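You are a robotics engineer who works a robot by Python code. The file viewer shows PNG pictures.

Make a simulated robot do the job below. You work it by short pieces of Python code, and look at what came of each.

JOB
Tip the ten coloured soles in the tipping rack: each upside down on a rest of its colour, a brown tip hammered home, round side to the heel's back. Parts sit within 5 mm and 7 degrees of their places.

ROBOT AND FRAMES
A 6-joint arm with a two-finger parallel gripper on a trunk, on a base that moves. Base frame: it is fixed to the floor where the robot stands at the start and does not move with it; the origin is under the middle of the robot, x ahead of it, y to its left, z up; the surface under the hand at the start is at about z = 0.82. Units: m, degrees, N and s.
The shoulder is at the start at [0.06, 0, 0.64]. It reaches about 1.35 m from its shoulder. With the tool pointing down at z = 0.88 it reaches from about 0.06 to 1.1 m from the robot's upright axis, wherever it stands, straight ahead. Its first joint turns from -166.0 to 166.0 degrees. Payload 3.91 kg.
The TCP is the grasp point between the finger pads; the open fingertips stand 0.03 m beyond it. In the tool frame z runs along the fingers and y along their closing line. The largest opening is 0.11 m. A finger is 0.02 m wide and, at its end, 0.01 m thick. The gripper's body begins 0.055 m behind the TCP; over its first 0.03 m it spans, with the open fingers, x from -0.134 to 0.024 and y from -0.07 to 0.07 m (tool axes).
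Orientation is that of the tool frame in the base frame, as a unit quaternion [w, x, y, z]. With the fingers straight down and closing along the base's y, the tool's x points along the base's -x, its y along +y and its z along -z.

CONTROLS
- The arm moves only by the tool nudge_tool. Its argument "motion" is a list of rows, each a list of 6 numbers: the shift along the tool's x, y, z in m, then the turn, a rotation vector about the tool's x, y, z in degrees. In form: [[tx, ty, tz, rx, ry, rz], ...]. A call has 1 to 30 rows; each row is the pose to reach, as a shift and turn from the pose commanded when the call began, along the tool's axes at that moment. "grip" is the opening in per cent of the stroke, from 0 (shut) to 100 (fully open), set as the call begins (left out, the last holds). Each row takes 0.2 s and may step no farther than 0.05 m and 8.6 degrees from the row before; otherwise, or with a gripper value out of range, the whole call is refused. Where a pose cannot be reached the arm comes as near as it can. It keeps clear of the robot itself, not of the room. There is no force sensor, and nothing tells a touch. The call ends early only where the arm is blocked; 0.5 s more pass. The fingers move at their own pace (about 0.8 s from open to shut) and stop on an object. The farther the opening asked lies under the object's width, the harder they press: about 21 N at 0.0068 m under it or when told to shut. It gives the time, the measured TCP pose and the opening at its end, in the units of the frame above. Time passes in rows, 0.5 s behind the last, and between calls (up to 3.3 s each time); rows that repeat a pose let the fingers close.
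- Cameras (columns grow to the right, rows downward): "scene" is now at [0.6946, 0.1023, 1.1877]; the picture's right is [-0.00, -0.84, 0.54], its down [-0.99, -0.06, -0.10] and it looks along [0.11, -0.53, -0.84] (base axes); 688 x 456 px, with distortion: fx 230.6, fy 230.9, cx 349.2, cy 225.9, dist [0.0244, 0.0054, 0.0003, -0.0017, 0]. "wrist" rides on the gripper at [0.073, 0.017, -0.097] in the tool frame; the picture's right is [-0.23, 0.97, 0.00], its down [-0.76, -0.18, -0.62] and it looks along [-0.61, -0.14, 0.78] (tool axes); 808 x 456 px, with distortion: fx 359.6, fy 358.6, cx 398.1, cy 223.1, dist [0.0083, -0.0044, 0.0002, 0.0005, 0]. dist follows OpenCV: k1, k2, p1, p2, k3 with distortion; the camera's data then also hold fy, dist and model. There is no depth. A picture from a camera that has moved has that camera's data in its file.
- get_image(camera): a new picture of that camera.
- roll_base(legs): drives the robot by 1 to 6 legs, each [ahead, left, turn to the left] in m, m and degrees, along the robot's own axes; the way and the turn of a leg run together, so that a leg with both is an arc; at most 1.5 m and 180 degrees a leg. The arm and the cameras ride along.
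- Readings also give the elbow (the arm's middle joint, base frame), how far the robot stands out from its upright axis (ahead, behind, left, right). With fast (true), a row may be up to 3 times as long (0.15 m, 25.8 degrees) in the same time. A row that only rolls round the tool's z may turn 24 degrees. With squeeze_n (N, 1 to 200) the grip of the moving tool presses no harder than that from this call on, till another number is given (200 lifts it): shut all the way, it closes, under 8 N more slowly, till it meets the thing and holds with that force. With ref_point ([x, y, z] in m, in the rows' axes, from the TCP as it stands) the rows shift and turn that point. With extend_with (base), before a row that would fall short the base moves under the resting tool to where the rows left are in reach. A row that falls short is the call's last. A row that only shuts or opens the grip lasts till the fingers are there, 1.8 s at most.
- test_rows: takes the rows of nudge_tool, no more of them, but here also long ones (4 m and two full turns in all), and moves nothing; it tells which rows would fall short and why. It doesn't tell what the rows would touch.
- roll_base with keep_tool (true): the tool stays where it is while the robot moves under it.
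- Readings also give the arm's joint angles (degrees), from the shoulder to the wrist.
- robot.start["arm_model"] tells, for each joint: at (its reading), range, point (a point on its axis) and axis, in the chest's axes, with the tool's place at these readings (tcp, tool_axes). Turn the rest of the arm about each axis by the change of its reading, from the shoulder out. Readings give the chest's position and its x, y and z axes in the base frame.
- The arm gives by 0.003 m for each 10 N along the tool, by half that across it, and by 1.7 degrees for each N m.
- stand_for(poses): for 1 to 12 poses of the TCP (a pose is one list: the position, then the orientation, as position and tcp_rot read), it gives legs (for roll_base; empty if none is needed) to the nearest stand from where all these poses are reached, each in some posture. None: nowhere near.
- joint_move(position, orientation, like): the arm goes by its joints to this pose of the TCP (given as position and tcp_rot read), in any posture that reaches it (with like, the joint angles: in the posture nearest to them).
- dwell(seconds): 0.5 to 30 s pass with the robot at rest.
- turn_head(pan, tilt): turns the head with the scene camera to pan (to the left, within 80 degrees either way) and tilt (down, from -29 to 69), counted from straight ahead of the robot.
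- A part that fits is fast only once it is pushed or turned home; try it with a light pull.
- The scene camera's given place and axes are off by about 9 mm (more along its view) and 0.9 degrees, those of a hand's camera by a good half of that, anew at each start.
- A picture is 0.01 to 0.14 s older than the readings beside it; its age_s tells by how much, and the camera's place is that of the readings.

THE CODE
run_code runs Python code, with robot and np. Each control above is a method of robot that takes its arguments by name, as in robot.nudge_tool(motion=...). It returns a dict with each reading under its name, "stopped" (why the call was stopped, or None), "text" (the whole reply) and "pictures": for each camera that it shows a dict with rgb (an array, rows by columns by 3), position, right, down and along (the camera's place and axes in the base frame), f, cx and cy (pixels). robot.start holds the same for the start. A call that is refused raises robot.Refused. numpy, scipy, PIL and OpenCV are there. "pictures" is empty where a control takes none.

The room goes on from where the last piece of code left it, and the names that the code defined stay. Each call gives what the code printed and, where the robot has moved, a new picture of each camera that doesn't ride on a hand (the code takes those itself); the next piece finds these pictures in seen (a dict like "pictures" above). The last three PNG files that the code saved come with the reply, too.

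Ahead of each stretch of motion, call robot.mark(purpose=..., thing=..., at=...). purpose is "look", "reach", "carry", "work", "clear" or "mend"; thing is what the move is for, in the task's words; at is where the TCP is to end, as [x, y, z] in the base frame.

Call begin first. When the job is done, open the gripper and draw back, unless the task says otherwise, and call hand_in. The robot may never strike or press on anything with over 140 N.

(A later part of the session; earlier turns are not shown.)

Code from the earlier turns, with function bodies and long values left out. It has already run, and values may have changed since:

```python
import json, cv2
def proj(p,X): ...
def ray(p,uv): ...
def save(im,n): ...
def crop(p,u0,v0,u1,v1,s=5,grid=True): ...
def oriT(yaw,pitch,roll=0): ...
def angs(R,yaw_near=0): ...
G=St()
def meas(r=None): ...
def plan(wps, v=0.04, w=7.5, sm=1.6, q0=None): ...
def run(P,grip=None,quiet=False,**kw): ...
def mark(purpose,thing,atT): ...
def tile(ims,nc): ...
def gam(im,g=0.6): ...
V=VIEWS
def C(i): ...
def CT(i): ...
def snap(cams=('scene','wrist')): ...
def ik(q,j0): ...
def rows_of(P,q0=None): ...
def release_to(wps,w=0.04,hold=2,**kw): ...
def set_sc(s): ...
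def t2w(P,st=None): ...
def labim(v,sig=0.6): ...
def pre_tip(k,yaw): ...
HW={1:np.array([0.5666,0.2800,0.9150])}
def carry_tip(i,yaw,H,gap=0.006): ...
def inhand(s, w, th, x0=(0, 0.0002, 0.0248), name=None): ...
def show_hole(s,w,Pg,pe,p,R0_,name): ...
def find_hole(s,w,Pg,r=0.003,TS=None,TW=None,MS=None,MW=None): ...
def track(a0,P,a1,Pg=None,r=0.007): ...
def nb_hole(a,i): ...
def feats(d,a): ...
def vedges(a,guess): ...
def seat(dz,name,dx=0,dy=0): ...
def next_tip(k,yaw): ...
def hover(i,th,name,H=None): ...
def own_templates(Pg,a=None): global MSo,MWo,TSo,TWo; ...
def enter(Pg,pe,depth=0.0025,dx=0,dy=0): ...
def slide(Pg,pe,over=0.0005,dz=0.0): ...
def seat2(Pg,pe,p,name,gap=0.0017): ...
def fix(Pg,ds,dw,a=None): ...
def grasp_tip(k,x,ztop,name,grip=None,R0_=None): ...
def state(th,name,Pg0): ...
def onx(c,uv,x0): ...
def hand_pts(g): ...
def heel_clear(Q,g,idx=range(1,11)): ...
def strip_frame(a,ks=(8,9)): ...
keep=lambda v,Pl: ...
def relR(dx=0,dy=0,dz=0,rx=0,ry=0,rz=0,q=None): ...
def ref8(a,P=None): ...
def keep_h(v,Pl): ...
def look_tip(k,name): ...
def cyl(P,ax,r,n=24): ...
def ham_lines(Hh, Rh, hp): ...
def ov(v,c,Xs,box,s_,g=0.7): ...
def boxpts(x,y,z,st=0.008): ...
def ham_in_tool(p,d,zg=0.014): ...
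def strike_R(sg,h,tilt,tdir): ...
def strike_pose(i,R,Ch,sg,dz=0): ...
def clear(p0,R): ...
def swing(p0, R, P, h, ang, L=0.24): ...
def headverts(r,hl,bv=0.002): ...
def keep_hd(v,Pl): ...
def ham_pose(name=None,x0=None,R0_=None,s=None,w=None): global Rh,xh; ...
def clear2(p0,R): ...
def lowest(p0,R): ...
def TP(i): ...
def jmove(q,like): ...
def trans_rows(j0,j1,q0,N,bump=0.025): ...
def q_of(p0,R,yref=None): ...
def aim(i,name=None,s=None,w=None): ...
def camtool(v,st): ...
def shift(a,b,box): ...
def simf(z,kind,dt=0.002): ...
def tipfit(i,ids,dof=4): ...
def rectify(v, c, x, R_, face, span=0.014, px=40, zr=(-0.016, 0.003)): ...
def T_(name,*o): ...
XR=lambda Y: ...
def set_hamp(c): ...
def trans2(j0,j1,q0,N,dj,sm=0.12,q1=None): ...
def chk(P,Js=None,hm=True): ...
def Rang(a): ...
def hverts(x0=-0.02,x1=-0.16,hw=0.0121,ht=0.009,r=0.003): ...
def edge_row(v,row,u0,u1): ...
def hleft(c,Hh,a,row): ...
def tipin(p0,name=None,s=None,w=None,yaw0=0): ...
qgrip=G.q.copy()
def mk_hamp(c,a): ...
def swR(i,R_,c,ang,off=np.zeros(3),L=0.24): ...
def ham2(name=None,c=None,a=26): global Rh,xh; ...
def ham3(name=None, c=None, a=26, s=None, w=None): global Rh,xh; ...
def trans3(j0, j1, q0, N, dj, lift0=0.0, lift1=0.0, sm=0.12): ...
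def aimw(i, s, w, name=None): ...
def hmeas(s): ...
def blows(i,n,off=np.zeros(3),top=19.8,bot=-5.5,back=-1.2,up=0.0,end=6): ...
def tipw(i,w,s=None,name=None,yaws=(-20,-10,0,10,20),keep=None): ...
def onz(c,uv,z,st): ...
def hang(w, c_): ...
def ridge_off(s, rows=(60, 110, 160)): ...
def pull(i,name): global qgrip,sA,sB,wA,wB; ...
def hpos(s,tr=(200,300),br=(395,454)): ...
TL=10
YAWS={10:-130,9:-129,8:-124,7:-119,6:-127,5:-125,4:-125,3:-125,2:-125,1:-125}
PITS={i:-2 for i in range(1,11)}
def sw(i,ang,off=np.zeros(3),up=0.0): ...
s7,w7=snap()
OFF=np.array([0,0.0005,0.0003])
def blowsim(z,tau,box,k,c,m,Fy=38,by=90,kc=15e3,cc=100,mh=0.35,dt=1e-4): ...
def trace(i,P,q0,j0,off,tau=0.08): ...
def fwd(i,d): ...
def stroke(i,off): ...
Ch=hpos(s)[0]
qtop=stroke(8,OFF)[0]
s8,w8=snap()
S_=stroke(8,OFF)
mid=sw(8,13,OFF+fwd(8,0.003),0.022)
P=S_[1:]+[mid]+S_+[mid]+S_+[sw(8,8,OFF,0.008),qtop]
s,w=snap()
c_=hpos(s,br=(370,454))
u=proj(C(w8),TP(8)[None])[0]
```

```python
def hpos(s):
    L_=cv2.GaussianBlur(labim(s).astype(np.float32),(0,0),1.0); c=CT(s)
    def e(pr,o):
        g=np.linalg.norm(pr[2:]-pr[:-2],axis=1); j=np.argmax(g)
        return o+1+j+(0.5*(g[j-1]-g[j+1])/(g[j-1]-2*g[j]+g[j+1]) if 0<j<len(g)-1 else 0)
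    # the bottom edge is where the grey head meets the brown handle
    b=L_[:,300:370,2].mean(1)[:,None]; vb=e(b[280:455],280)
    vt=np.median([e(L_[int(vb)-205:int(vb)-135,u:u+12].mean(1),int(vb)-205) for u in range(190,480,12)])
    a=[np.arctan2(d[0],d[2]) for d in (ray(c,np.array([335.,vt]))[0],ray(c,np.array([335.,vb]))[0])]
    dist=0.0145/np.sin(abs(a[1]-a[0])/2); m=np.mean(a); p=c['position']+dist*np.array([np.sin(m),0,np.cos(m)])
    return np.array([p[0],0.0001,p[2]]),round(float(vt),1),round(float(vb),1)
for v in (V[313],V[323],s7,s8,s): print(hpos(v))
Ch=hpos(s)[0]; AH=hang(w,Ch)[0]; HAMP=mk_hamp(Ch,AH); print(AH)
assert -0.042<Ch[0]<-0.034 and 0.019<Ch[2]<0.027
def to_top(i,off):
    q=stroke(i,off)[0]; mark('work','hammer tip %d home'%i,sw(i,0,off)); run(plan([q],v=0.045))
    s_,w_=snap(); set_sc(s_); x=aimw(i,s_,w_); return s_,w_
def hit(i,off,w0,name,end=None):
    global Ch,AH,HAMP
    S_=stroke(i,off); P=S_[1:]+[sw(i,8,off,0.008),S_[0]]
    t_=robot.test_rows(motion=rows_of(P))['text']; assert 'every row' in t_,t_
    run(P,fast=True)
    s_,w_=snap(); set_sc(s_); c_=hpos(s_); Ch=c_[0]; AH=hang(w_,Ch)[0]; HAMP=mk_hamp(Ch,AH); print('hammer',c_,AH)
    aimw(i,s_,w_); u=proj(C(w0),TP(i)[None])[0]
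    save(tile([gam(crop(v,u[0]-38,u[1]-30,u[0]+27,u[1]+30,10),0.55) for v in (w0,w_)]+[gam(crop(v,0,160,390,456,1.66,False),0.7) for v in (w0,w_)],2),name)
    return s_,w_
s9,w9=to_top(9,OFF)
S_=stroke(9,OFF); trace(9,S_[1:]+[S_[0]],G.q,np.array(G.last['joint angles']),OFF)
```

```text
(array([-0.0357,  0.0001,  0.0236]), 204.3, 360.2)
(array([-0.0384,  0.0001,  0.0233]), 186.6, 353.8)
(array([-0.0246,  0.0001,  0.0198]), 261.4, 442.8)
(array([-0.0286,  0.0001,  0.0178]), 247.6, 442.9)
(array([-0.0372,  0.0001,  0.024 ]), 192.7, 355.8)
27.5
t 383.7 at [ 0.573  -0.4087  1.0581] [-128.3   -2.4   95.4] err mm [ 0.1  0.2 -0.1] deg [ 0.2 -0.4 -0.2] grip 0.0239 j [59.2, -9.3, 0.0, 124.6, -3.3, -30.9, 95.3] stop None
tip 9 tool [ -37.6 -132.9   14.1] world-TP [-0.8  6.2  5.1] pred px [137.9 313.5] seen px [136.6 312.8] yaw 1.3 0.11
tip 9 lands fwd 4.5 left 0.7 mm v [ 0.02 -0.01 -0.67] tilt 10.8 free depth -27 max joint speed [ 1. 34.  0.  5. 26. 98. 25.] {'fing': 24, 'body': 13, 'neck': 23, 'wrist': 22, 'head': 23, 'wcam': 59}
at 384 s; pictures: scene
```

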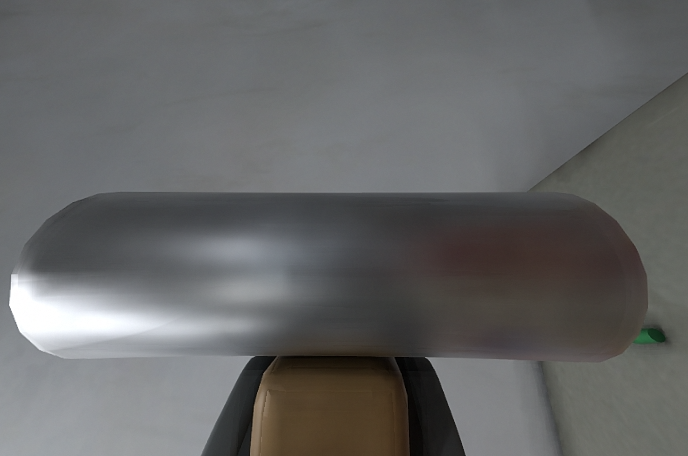

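```python
for c_ in (np.array([-0.025,0,0.019]),Ch,np.array([-0.046,0,0.028])):
  for yaw in (-129,-125,-121,-117):
    o=[]
    for pit in (-4,-2,0):
        R_=oriT(yaw,pit,80); m={}
        for i in (10,9,6,5,3,2,1):
            p0,R2=swR(i,R_,c_,-2,0.005*np.r_[R_[:2,2],0]+[0,0,-0.007]); cl=clear(p0,R2); cl.pop('fing')
            for k in cl: m[k]=min(m.get(k,1),cl[k])
        o.append((pit,{k[:2]:round(v*1e3) for k,v in m.items() if k!='wcam'}))
    print(np.round(c_,3),yaw,o)
```

```text
[-0.025  0.     0.019] -129 [(-4, {'bo': 10, 'ne': 10, 'wr': 9, 'he': 10}), (-2, {'bo': 9, 'ne': 10, 'wr': 8, 'he': 14}), (0, {'bo': 7, 'ne': 10, 'wr': 8, 'he': 17})]
[-0.025  0.     0.019] -125 [(-4, {'bo': 10, 'ne': 8, 'wr': 8, 'he': 11}), (-2, {'bo': 9, 'ne': 8, 'wr': 8, 'he': 14}), (0, {'bo': 7, 'ne': 9, 'wr': 7, 'he': 17})]
[-0.025  0.     0.019] -121 [(-4, {'bo': 11, 'ne': 7, 'wr': 10, 'he': 12}), (-2, {'bo': 9, 'ne': 7, 'wr': 9, 'he': 14}), (0, {'bo': 8, 'ne': 7, 'wr': 8, 'he': 17})]
[-0.025  0.     0.019] -117 [(-4, {'bo': 11, 'ne': 6, 'wr': 13, 'he': 7}), (-2, {'bo': 9, 'ne': 6, 'wr': 11, 'he': 11}), (0, {'bo': 7, 'ne': 6, 'wr': 10, 'he': 14})]
[-0.037  0.     0.024] -129 [(-4, {'bo': 9, 'ne': 12, 'wr': 12, 'he': 13}), (-2, {'bo': 9, 'ne': 12, 'wr': 12, 'he': 16}), (0, {'bo': 8, 'ne': 12, 'wr': 11, 'he': 17})]
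[-0.037  0.     0.024] -125 [(-4, {'bo': 11, 'ne': 11, 'wr': 11, 'he': 13}), (-2, {'bo': 9, 'ne': 10, 'wr': 10, 'he': 16}), (0, {'bo': 8, 'ne': 10, 'wr': 9, 'he': 17})]
[-0.037  0.     0.024] -121 [(-4, {'bo': 12, 'ne': 9, 'wr': 10, 'he': 14}), (-2, {'bo': 10, 'ne': 9, 'wr': 9, 'he': 17}), (0, {'bo': 8, 'ne': 9, 'wr': 8, 'he': 18})]
[-0.037  0.     0.024] -117 [(-4, {'bo': 11, 'ne': 8, 'wr': 12, 'he': 14}), (-2, {'bo': 10, 'ne': 8, 'wr': 10, 'he': 17}), (0, {'bo': 8, 'ne': 7, 'wr': 9, 'he': 18})]
[-0.046  0.     0.028] -129 [(-4, {'bo': 7, 'ne': 15, 'wr': 16, 'he': 15}), (-2, {'bo': 8, 'ne': 14, 'wr': 15, 'he': 18}), (0, {'bo': 7, 'ne': 13, 'wr': 14, 'he': 18})]
[-0.046  0.     0.028] -125 [(-4, {'bo': 12, 'ne': 13, 'wr': 13, 'he': 15}), (-2, {'bo': 11, 'ne': 12, 'wr': 12, 'he': 18}), (0, {'bo': 9, 'ne': 12, 'wr': 12, 'he': 18})]
[-0.046  0.     0.028] -121 [(-4, {'bo': 12, 'ne': 11, 'wr': 12, 'he': 16}), (-2, {'bo': 11, 'ne': 10, 'wr': 11, 'he': 18}), (0, {'bo': 9, 'ne': 10, 'wr': 10, 'he': 18})]
[-0.046  0.     0.028] -117 [(-4, {'bo': 13, 'ne': 10, 'wr': 12, 'he': 16}), (-2, {'bo': 11, 'ne': 9, 'wr': 10, 'he': 18}), (0, {'bo': 9, 'ne': 9, 'wr': 9, 'he': 19})]
at 384 s; pictures: none, as the robot has not moved
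```

```python
s,w=hit(9,OFF,w9,'h_t9h.png')
```

```text
t 385.0 at [ 0.5725 -0.409   1.0585] [-128.2   -2.2   95.5] err mm [-0.4 -0.1  0.3] deg [ 0.2 -0.2 -0.1] grip 0.0239 j [59.3, -9.3, 0.0, 124.5, -3.5, -30.9, 95.5] stop None
hammer (array([-0.038 ,  0.0001,  0.0261]), 185.8, 340.9) 28.75
tip 9 tool [ -36.8 -134.2   13.7] world-TP [-1.1  6.4  4.4] pred px [135.7 312.5] seen px [132.6 312.9] yaw 0.1 0.17
at 385 s; pictures: scene, h_t9h.png
```

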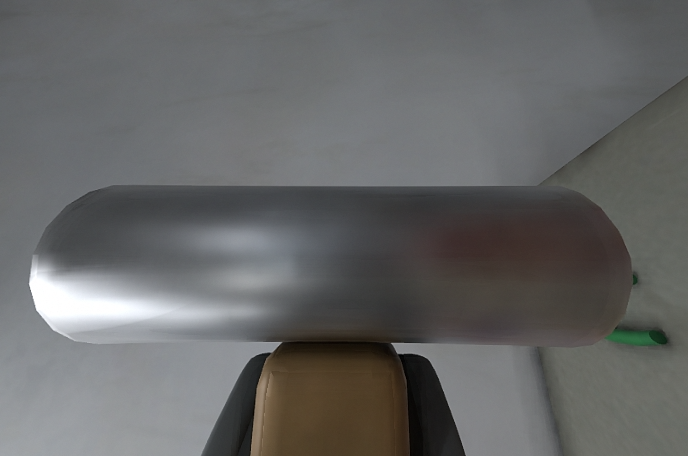

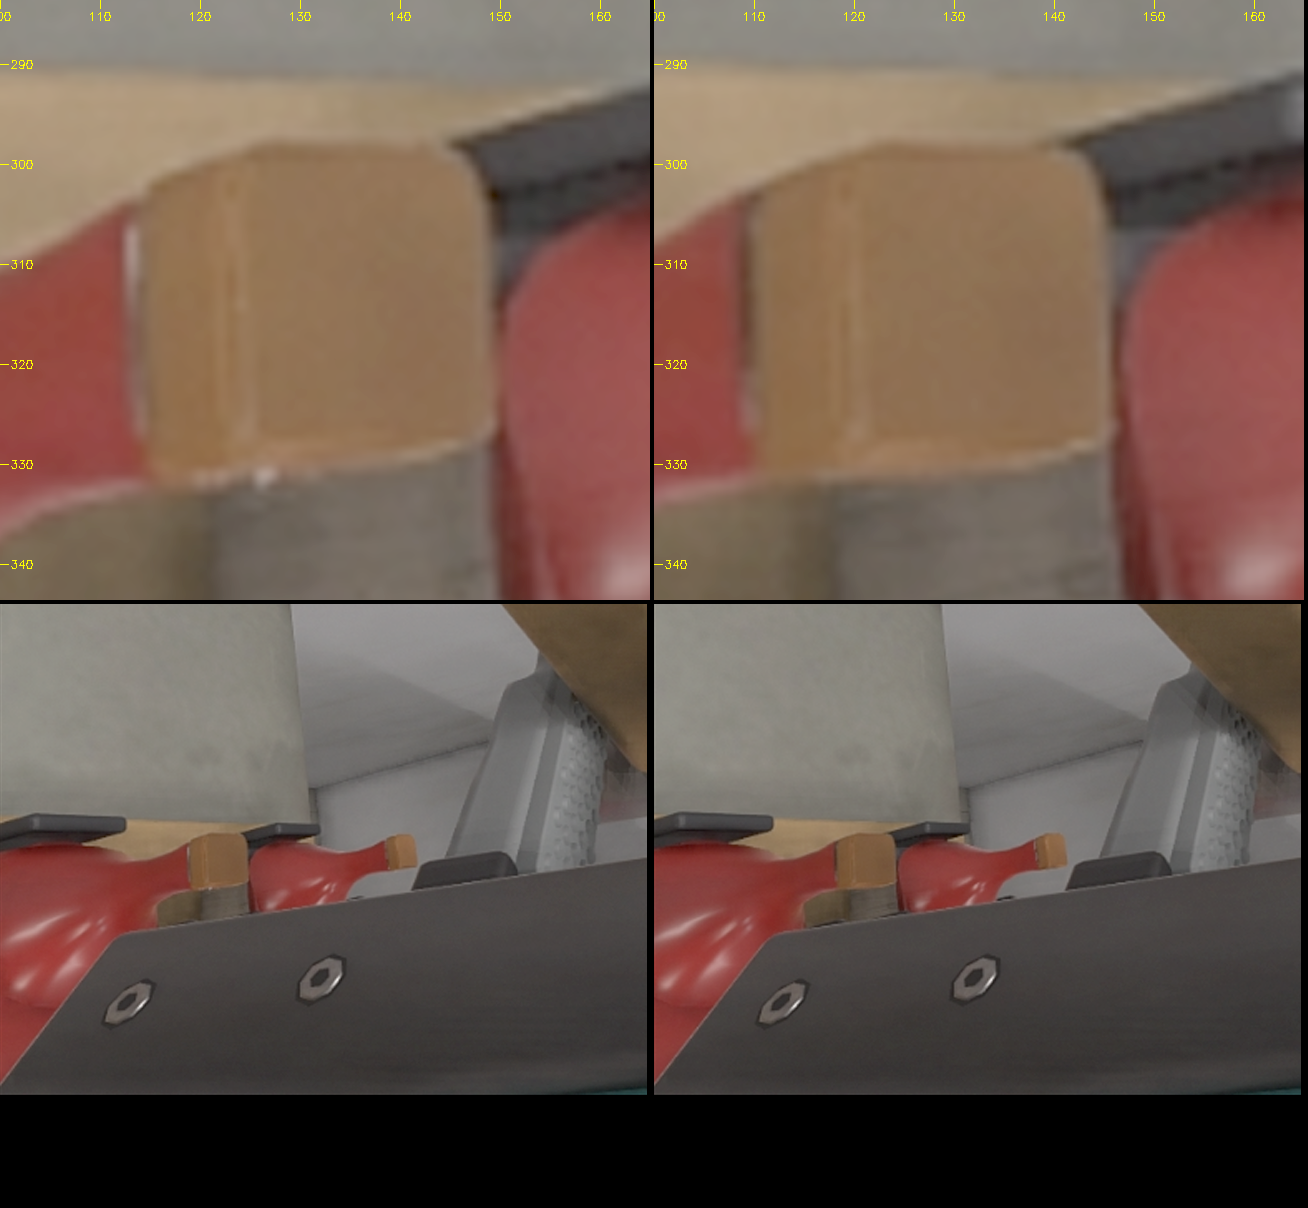

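```python
YAWS[10]=-129; PITS[10]=-2.5
s10,w10=to_top(10,OFF+[0,-0.001,0])
S_=stroke(10,OFF+[0,-0.001,0]); f_=trace(10,S_[1:]+[S_[0]],G.q,np.array(G.last['joint angles']),OFF+[0,-0.001,0])
if np.linalg.norm(f_[:2])<0.007: s,w=hit(10,OFF+[0,-0.001,0],w10,'h_t10h.png')
```

```text
t 386.5 at [ 0.5727 -0.4983  1.0597] [-128.4   -2.6   95.3] err mm [-1.   0.6  1.3] deg [-0.1 -0.1 -0.3] grip 0.0239 j [66.7, -3.3, 0.0, 118.7, -17.1, -32.2, 108.2] stop None
tip 10 tool [ -42.6 -138.6   21.2] world-TP [-0.4 -0.6  1.4] pred px [137.9 308.9] seen px [141.5 308.9] yaw 2.5 0.27
tip 10 lands fwd 4.6 left 3.3 mm v [ 0.02 -0.01 -0.67] tilt 11.2 free depth -27 max joint speed [  4.  32.   0.   8. 136.  98. 127.] {'fing': 26, 'body': 11, 'neck': 24, 'wrist': 24, 'head': 23, 'wcam': 60}
t 388.1 at [ 0.5753 -0.5007  1.0583] [-128.4   -2.9   95.6] err mm [ 1.6 -1.8 -0.1] deg [-0.1 -0.3 -0.1] grip 0.0239 j [66.8, -2.9, 0.0, 118.5, -17.1, -32.5, 108.4] stop None
hammer (array([-0.0481,  0.0001,  0.0251]), 124.6, 296.0) 33.75
tip 10 tool [ -43.  -137.8   17.1] world-TP [-0.4 -0.6  0.4] pred px [136.9 315.4] seen px [138.8 316.1] yaw -17.5 0.09
at 388 s; pictures: scene, h_t10h.png
```

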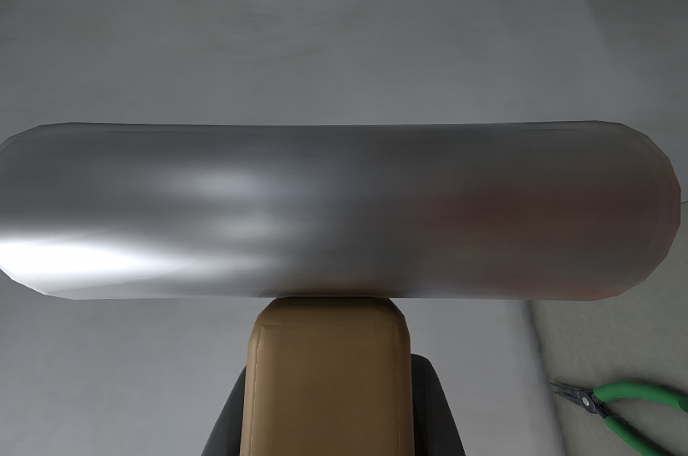

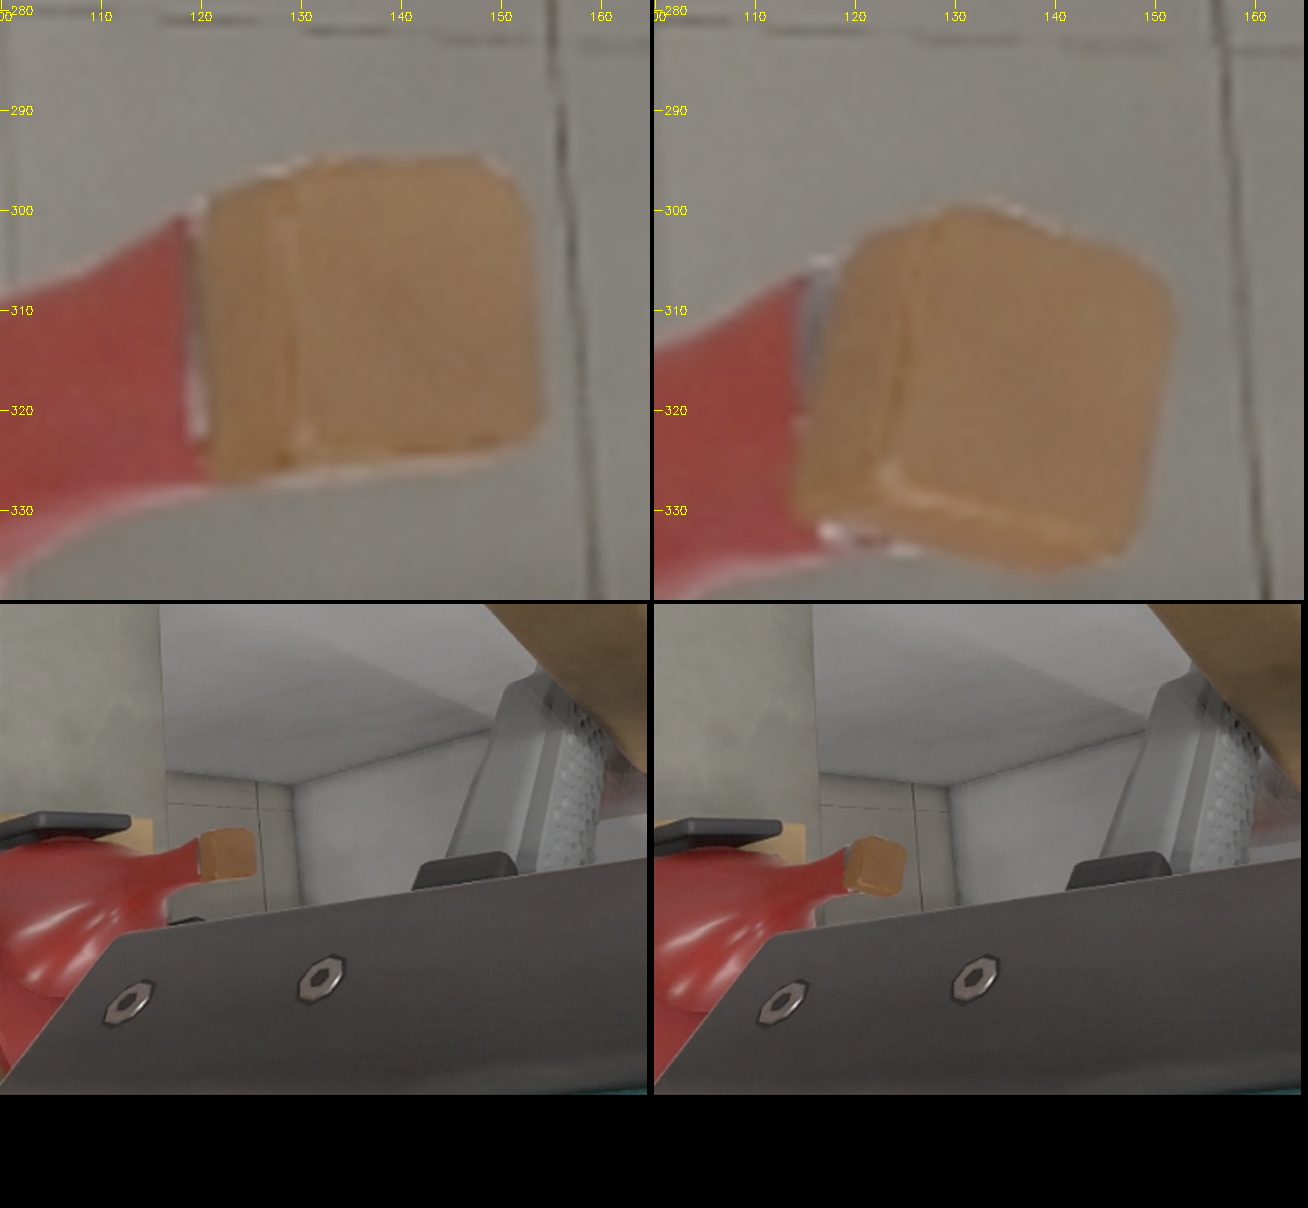

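```python
print(Ch,AH)
def hang(w,c_):
    u=edge_row(w,60,130,330); A_=np.arange(16,42,0.25); 
    def hl(a):
        Rr=Rang(a); out=[]
        for y,z in hverts()[:16,1:]:
            X_=np.c_[np.linspace(-0.02,-0.14,60),np.full(60,y),np.full(60,z)]@Rr.T+c_; uv=proj(CT(w),X_); k=np.argmax(uv[:,1]<40) or 59; out.append(np.interp(60,uv[:k+1,1][::-1],uv[:k+1,0][::-1]))
        return min(out)
    return float(A_[np.argmin([abs(hl(a)-u) for a in A_])]),int(u)
for k in (314,324): print(k,hang(V[k],hpos(V[k-1])[0]))
print(hang(w,Ch))
Xs=ham_lines(Ch,Rang(hang(w,Ch)[0]),(0.0145,0.040,0.13,0.0122,0.009))
save(ov(w,CT(w),Xs,(0,0,620,400),2),'h_ang2.png')
```

```text
[-0.0481  0.0001  0.0251] 33.75
314 (25.0, 241)
324 (22.5, 252)
(26.0, 216)
at 388 s; pictures: h_ang2.png
```

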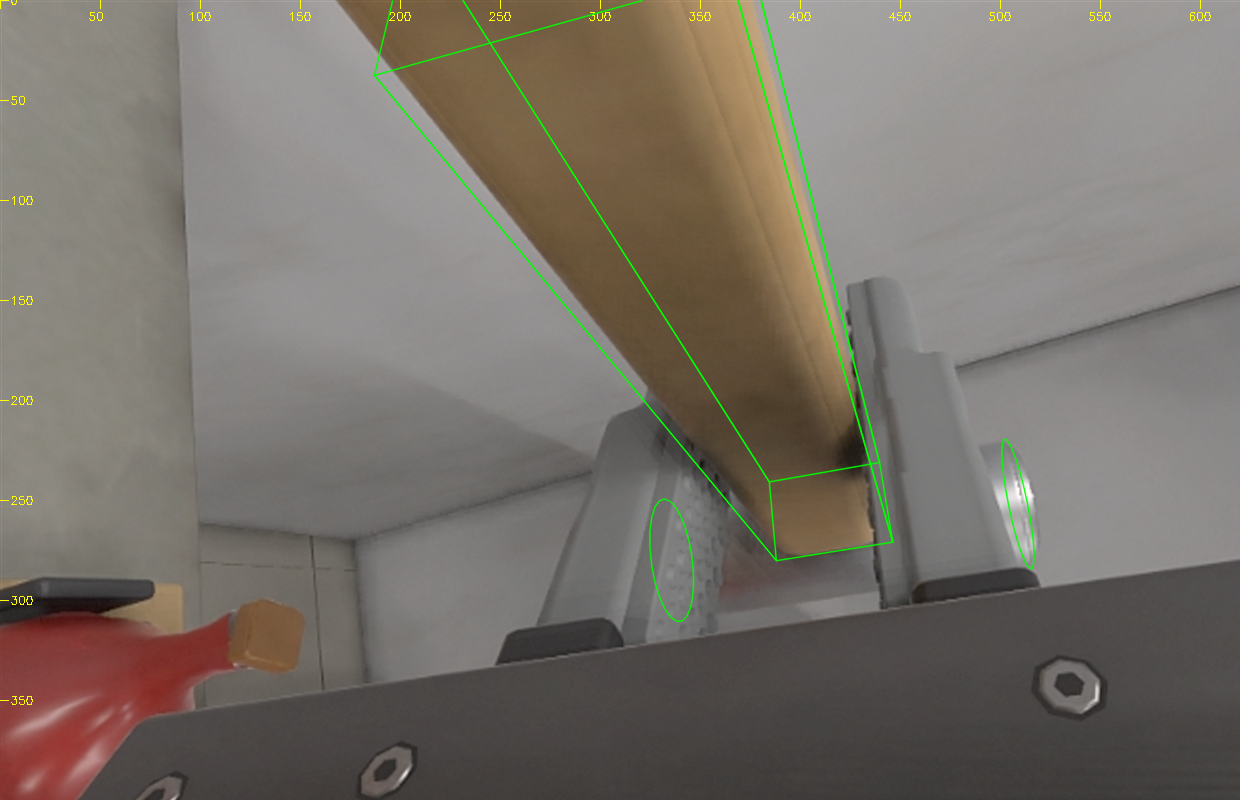

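```python
AH=26.0; HAMP=mk_hamp(Ch,AH); PL=AH+2.1+0.8
Hb=np.array([XR(-0.228)-0.0005,-0.228,0.8902+0.005]); Rl=oriT(-89.4,PL,0); qset=np.r_[Hb-Rl@Ch,-89.4,PL,0]; qhov=qset+[0,0,0.007,0,0,0]
print('fingertip corner z',(qset[:3]+Rl@[0.01,0,0.03])[2])
jn=np.array(G.last['joint angles']); j1,_=ik(qhov,[30,1,0,110,-29,66,90])
P,Js=trans3(jn,j1,G.q,20,[0,-2,0,-5,16,2,-10],lift1=0.035); chk(P,Js)
t_=robot.test_rows(motion=rows_of(P))['text']; print(t_[:200])
cm=min(min(clear2(q[:3],oriT(*q[3:])).values()) for q in P[:-3]); print(cm)
if 'every row' in t_ and cm>0.02:
    mark('mend','hammer, set on the strip while the tips are tried',qset); run(P)
    s,w=snap(); set_sc(s); print(hpos(s),hang(w,hpos(s)[0]),ridge_off(s,rows=(40,70,100)).tolist())
```

```text
fingertip corner z 0.8628342633631383
[   0.578   -0.497    1.058 -128.503   -2.278   94.529] wrist 58 step 5 1.1 [ 66.  -3.   0. 118. -17. -31. 108.]
[   0.591   -0.489    1.058 -128.849   -1.558   91.439] wrist 69 step 15 3.2 [ 65.  -3.   0. 117. -15. -26. 106.]
[   0.61    -0.475    1.056 -128.822   -0.47    86.858] body 81 step 23 4.7 [ 62.  -3.   0. 116. -13. -20. 103.]
[   0.627   -0.458    1.053 -128.146    0.694   82.05 ] body 83 step 25 5.0 [ 60.  -3.   0. 114. -11. -13. 100.]
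[   0.643   -0.438    1.048 -126.829    1.924   77.043] body 85 step 26 5.3 [ 57.  -3.   0. 113.  -9.  -7.  97.]
[   0.658   -0.415    1.041 -124.927    3.225   71.834] body 84 step 28 5.6 [ 55.  -3.   0. 112.  -8.  -0.  95.]
[   0.67    -0.389    1.032 -122.526    4.603   66.414] body 83 step 29 5.9 [ 53.  -3.   0. 111.  -8.   6.  93.]
[   0.68    -0.363    1.021 -119.732    6.073   60.775] body 82 step 30 6.2 [ 50.  -3.   0. 110.  -8.  12.  92.]
[   0.687   -0.336    1.008 -116.661    7.654   54.906] body 82 step 31 6.5 [ 48.  -3.   0. 109.  -8.  19.  90.]
[   0.69    -0.309    0.994 -113.421    9.379   48.801] body 75 step 31 6.7 [ 45.  -3.   0. 109.  -9.  25.  89.]
[   0.69    -0.283    0.978 -110.104   11.283   42.465] hhead 58 step 30 6.9 [ 43.  -2.   0. 108. -11.  31.  89.]
[   0.687   -0.259    0.962 -106.774   13.412   35.913] hhead 44 step 29 7.0 [ 41.  -2.   0. 108. -13.  37.  89.]
[   0.681   -0.238    0.949 -103.462   15.807   29.173] hhead 33 step 26 7.1 [ 38.  -1.   0. 108. -16.  43.  89.]
[   0.672   -0.219    0.941 -100.166   18.501   22.281] fing 28 step 22 7.2 [ 36.  -1.   0. 109. -19.  49.  89.]
[  0.662  -0.202   0.936 -96.853  21.509  15.276] fing 23 step 20 7.3 [ 33.  -0.   0. 109. -23.  55.  90.]
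[  0.65   -0.188   0.934 -93.463  24.817   8.187] fing 23 step 18 7.3 [ 31.   0.   0. 109. -27.  61.  91.]
[  0.641  -0.178   0.931 -90.698  27.596   2.569] fing 23 step 14 5.8 [ 29.   1.   0. 110. -30.  65.  92.]
[  0.637  -0.174   0.919 -89.456  28.844   0.11 ] fing 12 step 13 2.5 [ 28.   1.   0. 110. -31.  67.  92.]
[  0.636  -0.174   0.906 -89.4    28.9     0.   ] fing 2 step 13 0.1 [ 28.   1.   0. 110. -31.  67.  92.]
[  0.636  -0.174   0.901 -89.4    28.9     0.   ] fing 1 step 5 0.0 [ 28.   1.   0. 110. -31.  67.  92.]
every row is in reach
0.02276039694066163
t 392.6 at [ 0.6365 -0.1729  0.9011] [-89.2  28.6  -0.1] err mm [0.1 0.8 0.2] deg [ 0.2 -0.3 -0.1] grip 0.0239 j [28.3, 0.8, 0.0, 109.7, -30.8, 67.5, 91.6] stop None
(array([-0.047 ,  0.0001,  0.0252]), 140.2, 300.6) (27.0, 209) [[0.4, 8.9], [0.4, 8.7], [0.5, 8.9]]
at 393 s; pictures: scene
```

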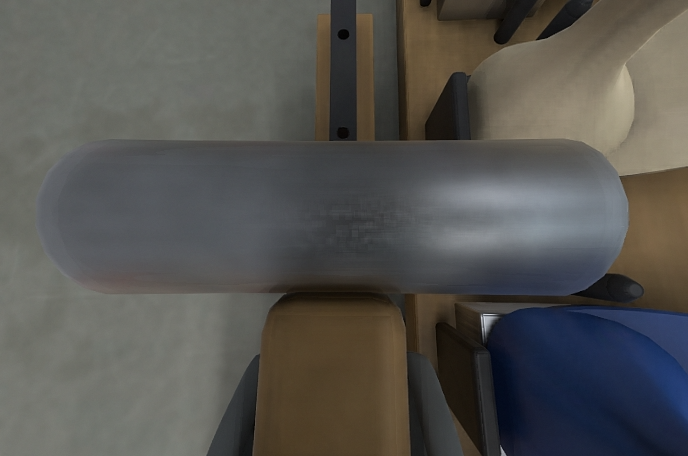

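```python
def hpos2(s,vt,vb):
    c=CT(s); a=[np.arctan2(d[0],d[2]) for d in (ray(c,np.array([335.,vt]))[0],ray(c,np.array([335.,vb]))[0])]
    dist=0.0145/np.sin(abs(a[1]-a[0])/2); m=np.mean(a); p=c['position']+dist*np.array([np.sin(m),0,np.cos(m)]); return np.array([p[0],0.0001,p[2]])
Ch=hpos2(s,140.2,292.5); AH=hang(w,Ch)[0]; print(Ch,AH)
PL=AH+2.1+0.5; Rl=oriT(-89.4,PL,0); dzc=(Rl@([0.01,0,0.03]-Ch))[2]; zh=max(0.8902,0.8625-dzc); print(PL,zh)
Hn=G.q[:3]+oriT(*G.q[3:])@Ch; Hn[2]=zh
q=np.r_[Hn-Rl@Ch,-89.5,PL,0]; print(q)
run(plan([q],v=0.006,w=2))
s,w=snap(); set_sc(s); print(ridge_off(s,rows=(40,70,100)).tolist(), t2w(Ch), t2w([0.01,0,0.03]))
```

```text
[-0.047   0.0001  0.0274] 28.0
30.6 0.8937486498812849
[  0.6364  -0.1737   0.8934 -89.5     30.6      0.    ]
t 393.6 at [ 0.6353 -0.1732  0.8947] [-89.4  30.3   0. ] err mm [-1.1  0.5  1.3] deg [ 0.1 -0.3  0. ] grip 0.0239 j [27.8, 0.8, 0.0, 110.8, -32.9, 66.6, 93.6] stop None
[[1.6, 9.1], [1.5, 8.9], [1.5, 9.1]] [ 0.636  -0.2277  0.8948] [ 0.6354 -0.1797  0.8638]
at 394 s; pictures: scene
```

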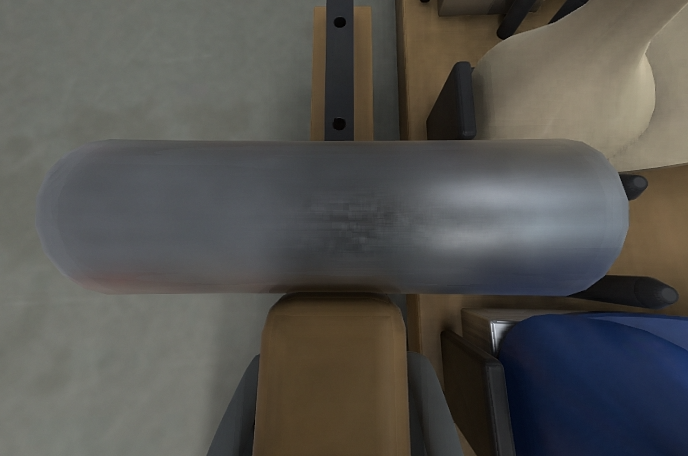

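```python
q=G.q+[0.001,0,-0.001,0,0,0]
run([q,q])
run([G.q],grip=0.031)
s,w=snap(); set_sc(s); print(ridge_off(s,rows=(40,70,100)).tolist())
save(tile([gam(s['rgb'],0.7),gam(w['rgb'],0.7)],1),'h_park3.png')
```

```text
t 394.2 at [ 0.6367 -0.1733  0.8929] [-89.4  30.3  -0.1] err mm [-0.7  0.5  0.5] deg [ 0.1 -0.3 -0.1] grip 0.0239 j [27.7, 1.0, 0.0, 110.7, -32.9, 66.7, 93.6] stop None
t 395.0 at [ 0.6367 -0.1737  0.8934] [-89.4  30.3  -0.3] err mm [-0.7  0.1  1. ] deg [ 0.1 -0.3 -0.3] grip 0.0309 j [27.8, 1.1, 0.0, 110.5, -32.8, 66.8, 93.5] stop None
[[-0.4, 8.9], [-0.5, 8.7], [-0.4, 8.9]]
at 395 s; pictures: scene, h_park3.png
```

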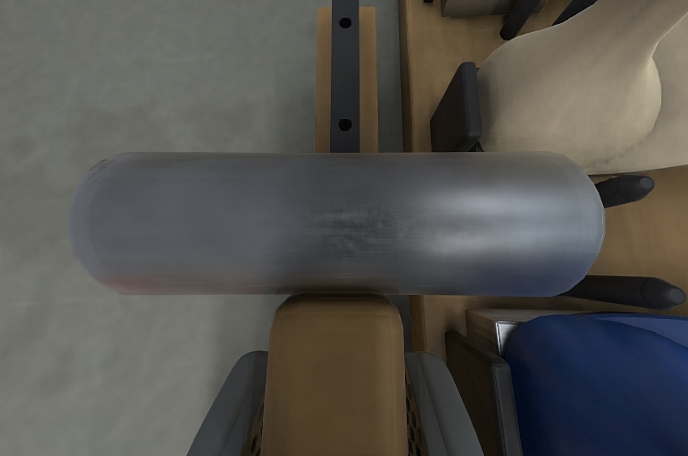

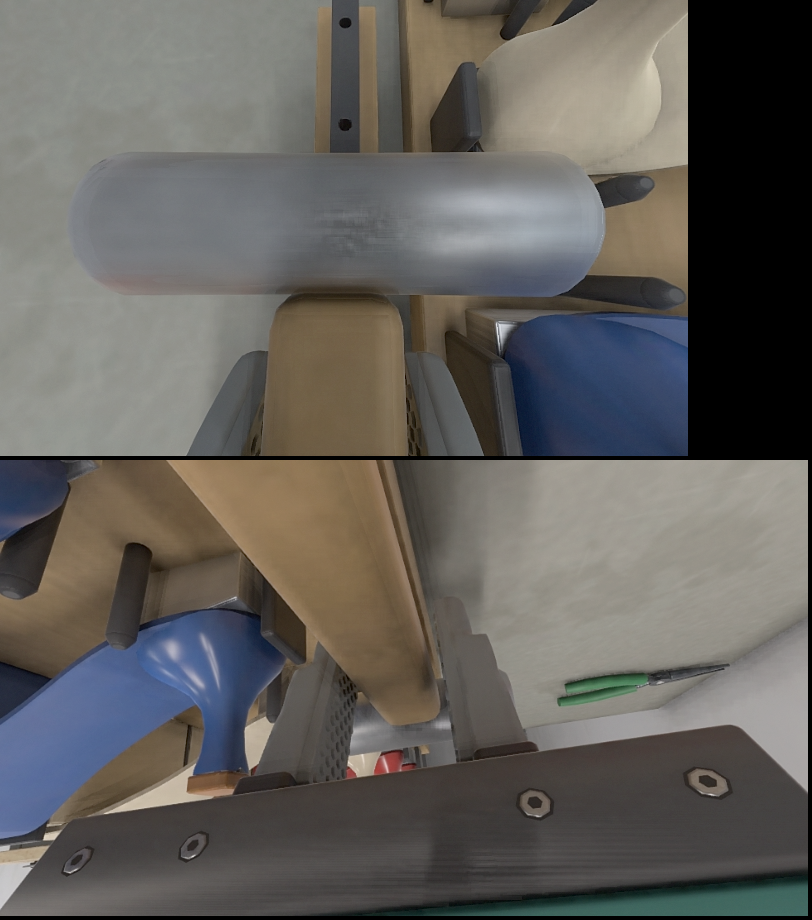

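```python
qpark=G.q.copy(); Cpark=hpos2(s,152.5,294); print(Cpark,t2w(Cpark))
Rz_=oriT(*G.q[3:])[:,2]
qh=np.array([HW[7][0]+0.001,HW[7][1]+0.0005,0.956,-88.6,0,0])
wps=[G.q+np.r_[-0.05*Rz_,0,0,0],[0.634,-0.165,0.975,-89.4,24,0],[0.578,-0.258,0.975,-88.6,2,0],qh]
P=plan(wps,v=0.04); chk(P,hm=False)
mark('reach','tip 7, to try it with a light pull',qh+[0,0,-0.009,0,0,0])
run(P)
s,w,x,pw=aim(7,'h_p7.png')
```

```text
[-0.0449  0.0001  0.03  ] [ 0.6373 -0.2275  0.8901]
[  0.637  -0.168   0.902 -89.5    30.6     0.   ] fing 1 step 11 0.0 
[  0.637  -0.157   0.929 -89.488  29.818   0.   ] fing 22 step 30 0.8 
[  0.634  -0.161   0.96  -89.416  25.897   0.   ] fing 28 step 31 3.9 
[  0.622  -0.184   0.974 -89.233  19.455   0.   ] fing 26 step 30 6.4 
[  0.605  -0.214   0.975 -88.981  12.489   0.   ] fing 33 step 34 7.0 
[  0.587  -0.243   0.974 -88.739   5.671   0.   ] fing 26 step 34 6.8 
[  0.576  -0.265   0.964 -88.611   1.114   0.   ] fing 13 step 27 4.6 
[  0.574  -0.272   0.956 -88.6     0.      0.   ] fing 5 step 11 1.1 
t 397.2 at [ 0.5737 -0.2726  0.9591] [-88.7  -0.2  -0. ] err mm [-0.3 -0.6  3.1] deg [-0.1 -0.2 -0. ] grip 0.0309 j [48.6, -0.1, 0.0, 101.9, 0.2, 78.2, 59.1] stop None
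379 tip 7 tool [-1.8  0.  37.7] world-TP [ 0.7 -1.8  0.9] yaw 1.4 md 0.22
at 397 s; pictures: scene, h_p7.png
```

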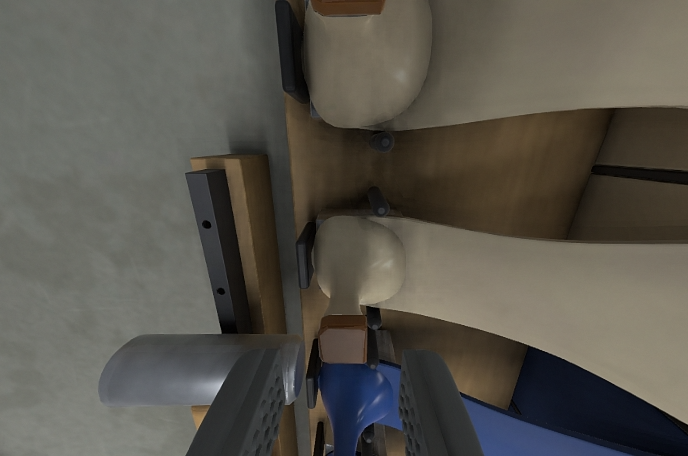

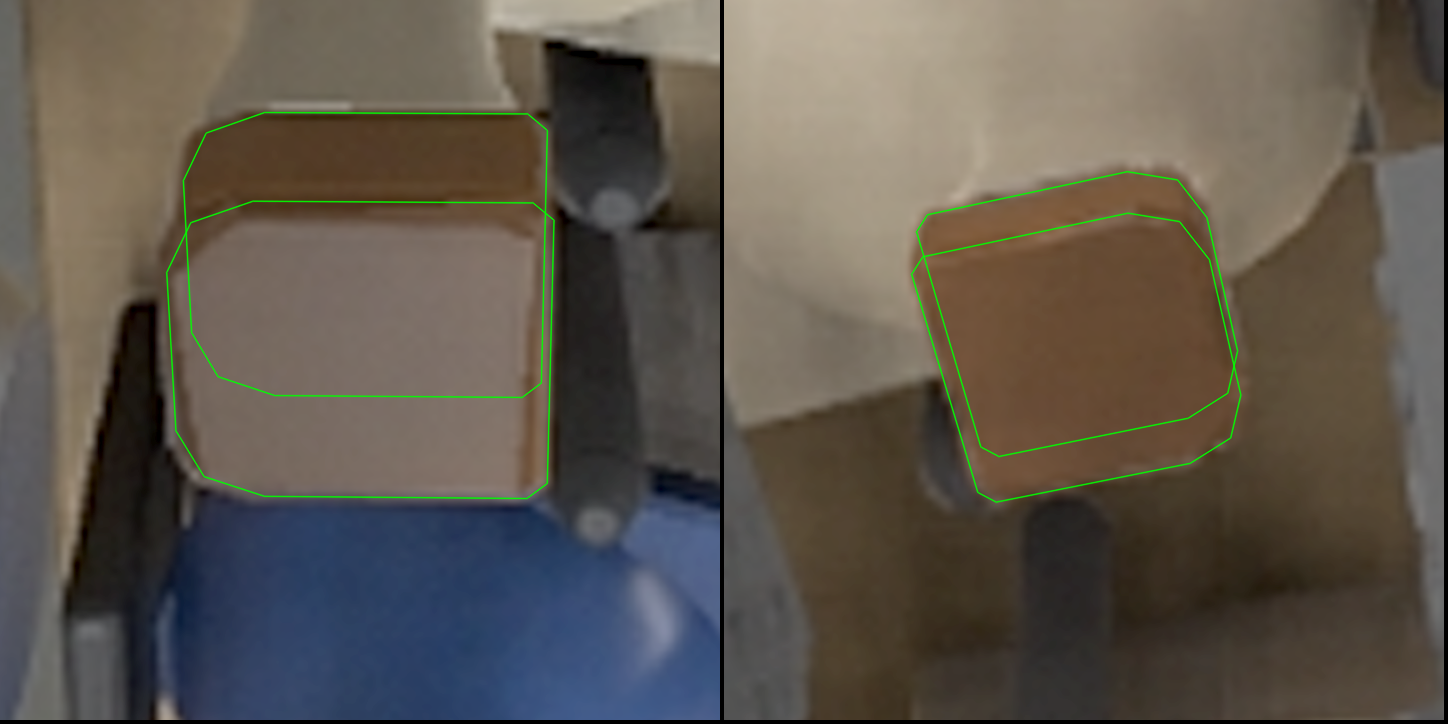

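```python
def grab_tip(i,x,name,yaw_fit=None):
    tp,tR=meas(); d=tR@(x[:3]-np.array([0,0.00015,0.0268])); ym=angs(tR,G.q[3])[0]; ty=x[3] if yaw_fit is None else yaw_fit
    q=G.q+np.r_[d,(-90+ty)-ym,0,0]
    run(plan([q],v=0.009,w=4),grip=0.024)
    s,w,x=tipin([0,0,0.0264],None,yaw0=ty)
    if abs(x[1]-0.0003)>0.0008 or not 0.0256<x[2]<0.0277:
        d=meas()[1]@np.array([0,(x[1]-0.0003)*0.7,(x[2]-0.0266)*0.7]); q=G.q+np.r_[d,0,0,0]; run([q,q]); s,w,x=tipin([x[0],0,0.0264],None,yaw0=ty)
    if abs(x[1]-0.0003)<0.001 and 0.0254<x[2]<0.0279: pull(i,name)
grab_tip(7,x,'h_pull7')
```

```text
t 398.1 at [ 0.5742 -0.2735  0.9462] [-88.7  -0.2  -0. ] err mm [0.2 0.3 1.1] deg [-0.1 -0.2 -0. ] grip 0.024 j [48.7, 0.2, 0.0, 102.9, 0.2, 77.0, 59.0] stop None
381 tip tool [-0.05 -0.16 25.54] yaw 3.3 md 0.36
t 398.6 at [ 0.5741 -0.2734  0.9462] [-88.7  -0.2  -0. ] err mm [0.4 0.3 0.4] deg [-0.1 -0.2 -0. ] grip 0.024 j [48.7, 0.2, 0.0, 102.9, 0.1, 77.0, 59.0] stop None
383 tip tool [-0.12 -0.1  25.48] yaw 3.6 md 0.35
t 399.2 at [ 0.5739 -0.2735  0.9465] [-88.7  -0.2  -0.1] err mm [0.2 0.3 0.7] deg [-0.1 -0.2 -0.1] grip 0.0141 j [48.7, 0.2, 0.0, 103.0, 0.1, 77.0, 59.0] stop None
t 399.9 at [ 0.5733 -0.274   0.9492] [-88.8  -0.2  -0.1] err mm [-0.3 -0.2  0.4] deg [-0.3 -0.2 -0.1] grip 0.0141 j [48.7, 0.2, 0.0, 102.6, 0.1, 77.4, 59.0] stop None
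at 400 s; pictures: scene, h_pull7.png, h_pull7w.png
```

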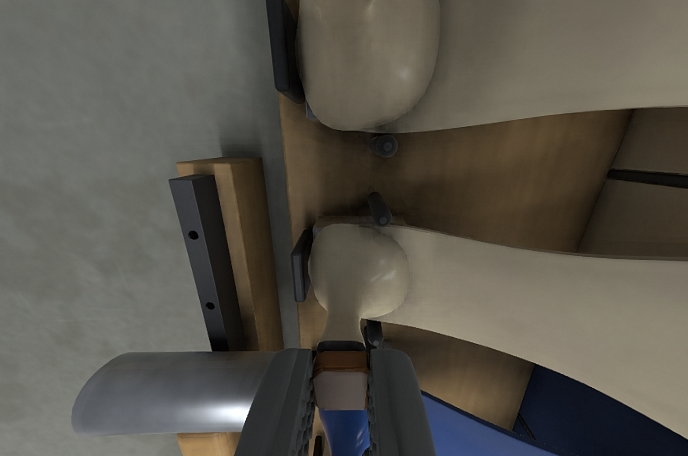

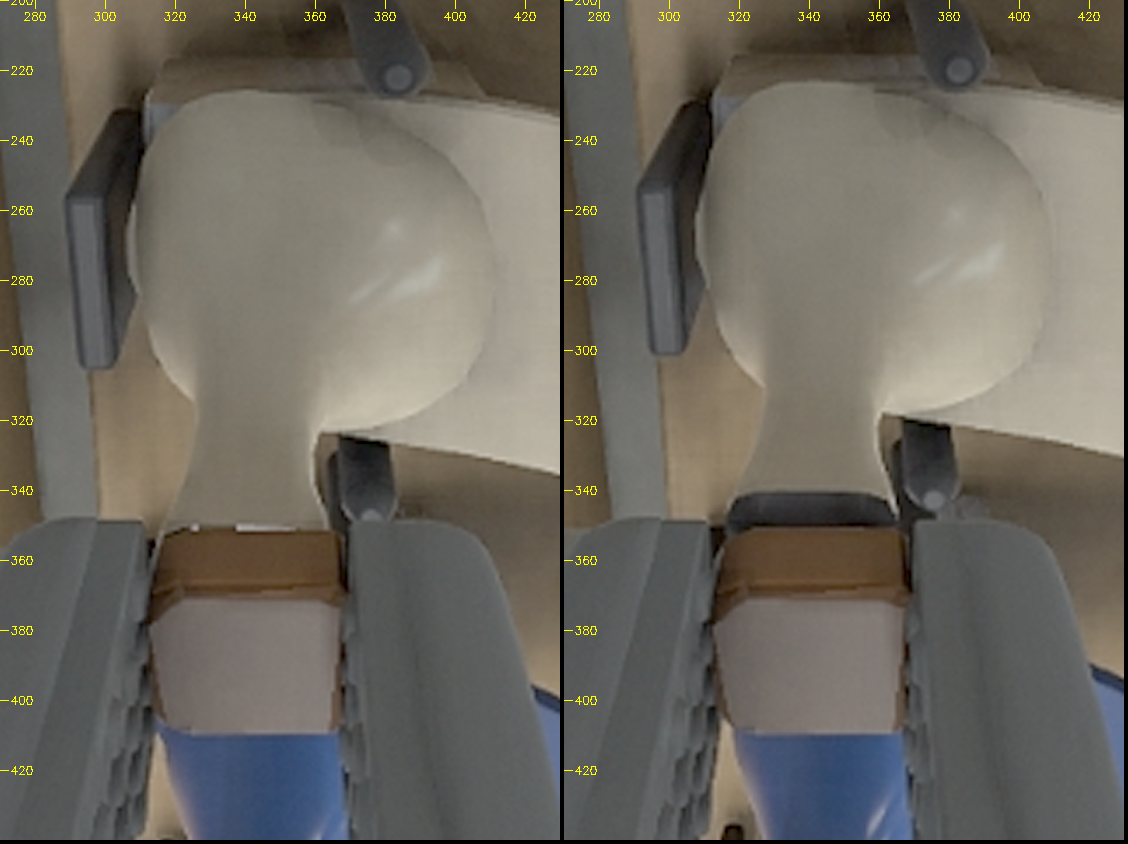

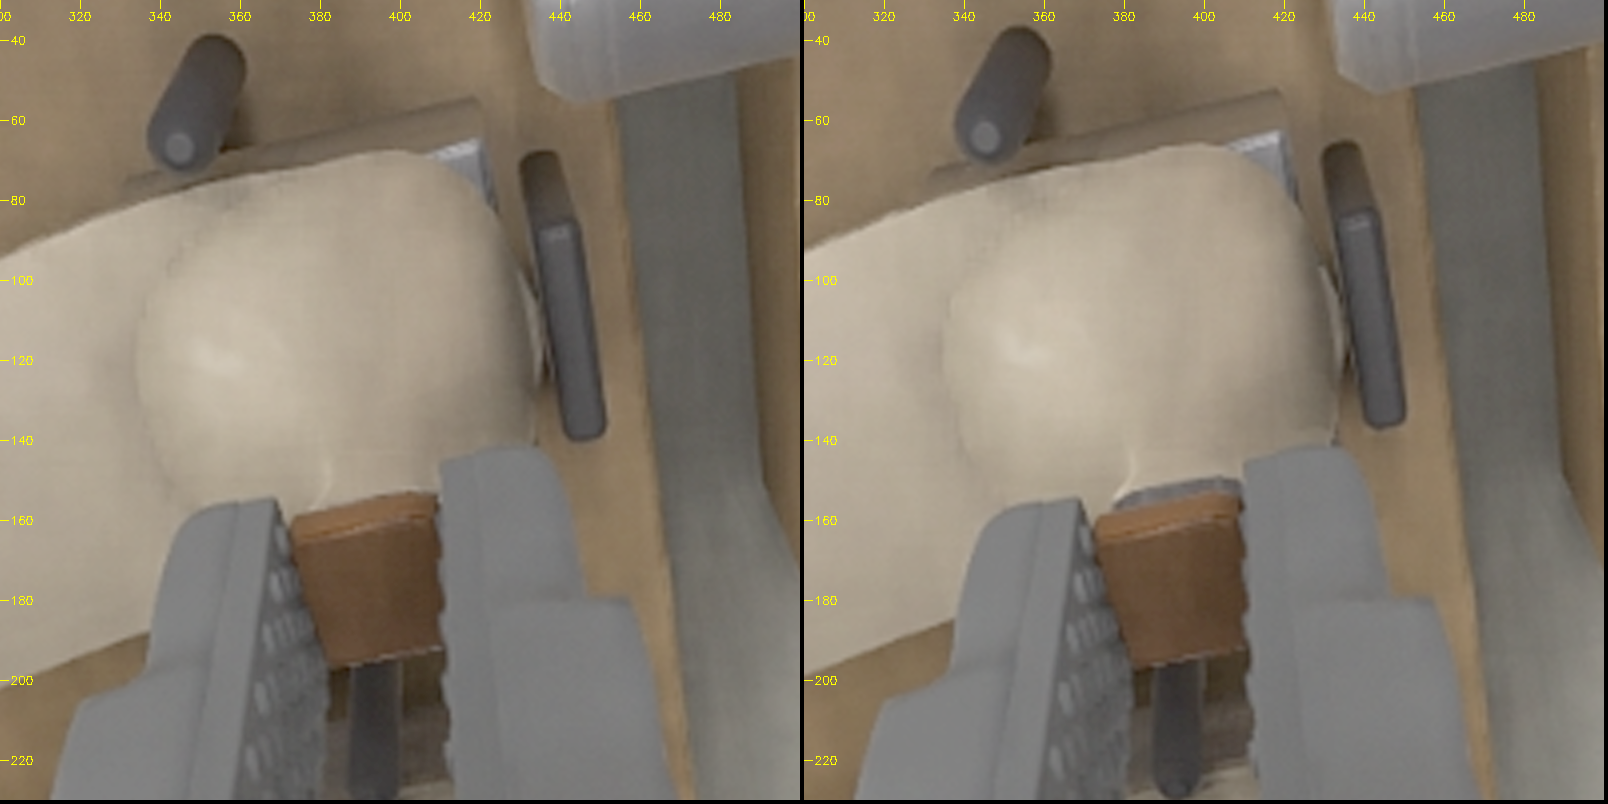

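```python
def setback(i,dyaw=0.0,dz=0.0004):
    q=qgrip+[0,0,dz,dyaw,0,0]; mark('carry','tip %d'%i,q)
    n=max(1,int(np.ceil(abs(dyaw)/6)))
    run([G.q+[0,0,0,dyaw*(k+1)/n,0,0]+[0,0,-0.001*(k+1)/n,0,0,0] for k in range(n)]+[q] if dyaw else [q,q])
def next_tip(i,yaw=-89.4,off=(0.001,0)):
    qh=np.array([HW[i][0]+off[0],HW[i][1]+off[1],0.955,yaw,0,0]); sg=np.sign(G.q[1]-qh[1])
    mark('reach','tip %d, to try it with a light pull'%i,qh+[0,0,-0.008,0,0,0])
    release_to([G.q+[0,0,0.018,0,0,0],qh+[0,0.012*sg,0.011,0,0,0],qh],w=0.024,hold=2,v=0.038)
setback(7,-0.8)
next_tip(8)
s,w,x,pw=aim(8)
grab_tip(8,x,'h_pull8')
```

```text
t 400.7 at [ 0.5724 -0.2742  0.9469] [-89.2  -0.2   0.1] err mm [-1.2 -0.4  0.7] deg [ 0.1 -0.2  0.1] grip 0.0141 j [48.9, 0.0, 0.0, 103.1, 0.4, 76.7, 59.3] stop None
t 402.8 at [ 0.5741 -0.3656  0.9547] [-89.2  -0.3   0.1] err mm [-1.6 -0.9 -0.3] deg [ 0.2 -0.3  0.1] grip 0.0239 j [55.8, 4.9, 0.0, 96.6, 0.4, 78.5, 52.4] stop None
389 tip 8 tool [ 0.1 -1.3 34.4] world-TP [-1.9 -0.6 -0.2] yaw 1.4 md 0.19
t 404.1 at [ 0.5741 -0.3642  0.948 ] [-88.8  -0.4   0. ] err mm [-0.2  0.4  0.6] deg [-0.  -0.4  0. ] grip 0.0239 j [55.8, 4.9, 0.0, 97.4, 0.4, 77.8, 51.9] stop None
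391 tip tool [ 0.42 -0.09 26.96] yaw 2.8 md 0.4
t 404.6 at [ 0.5743 -0.3638  0.9485] [-88.8  -0.5  -0.1] err mm [0.1 0.8 1.1] deg [-0.  -0.5 -0.1] grip 0.0141 j [55.7, 4.9, 0.0, 97.3, 0.3, 77.9, 51.9] stop None
t 405.2 at [ 0.5732 -0.3648  0.9501] [-88.8  -0.5  -0.1] err mm [-1.  -0.2 -0.3] deg [-0.  -0.5 -0.1] grip 0.0141 j [55.7, 4.9, 0.0, 97.1, 0.3, 78.1, 52.0] stop None
at 405 s; pictures: scene, h_pull8.png, h_pull8w.png
```

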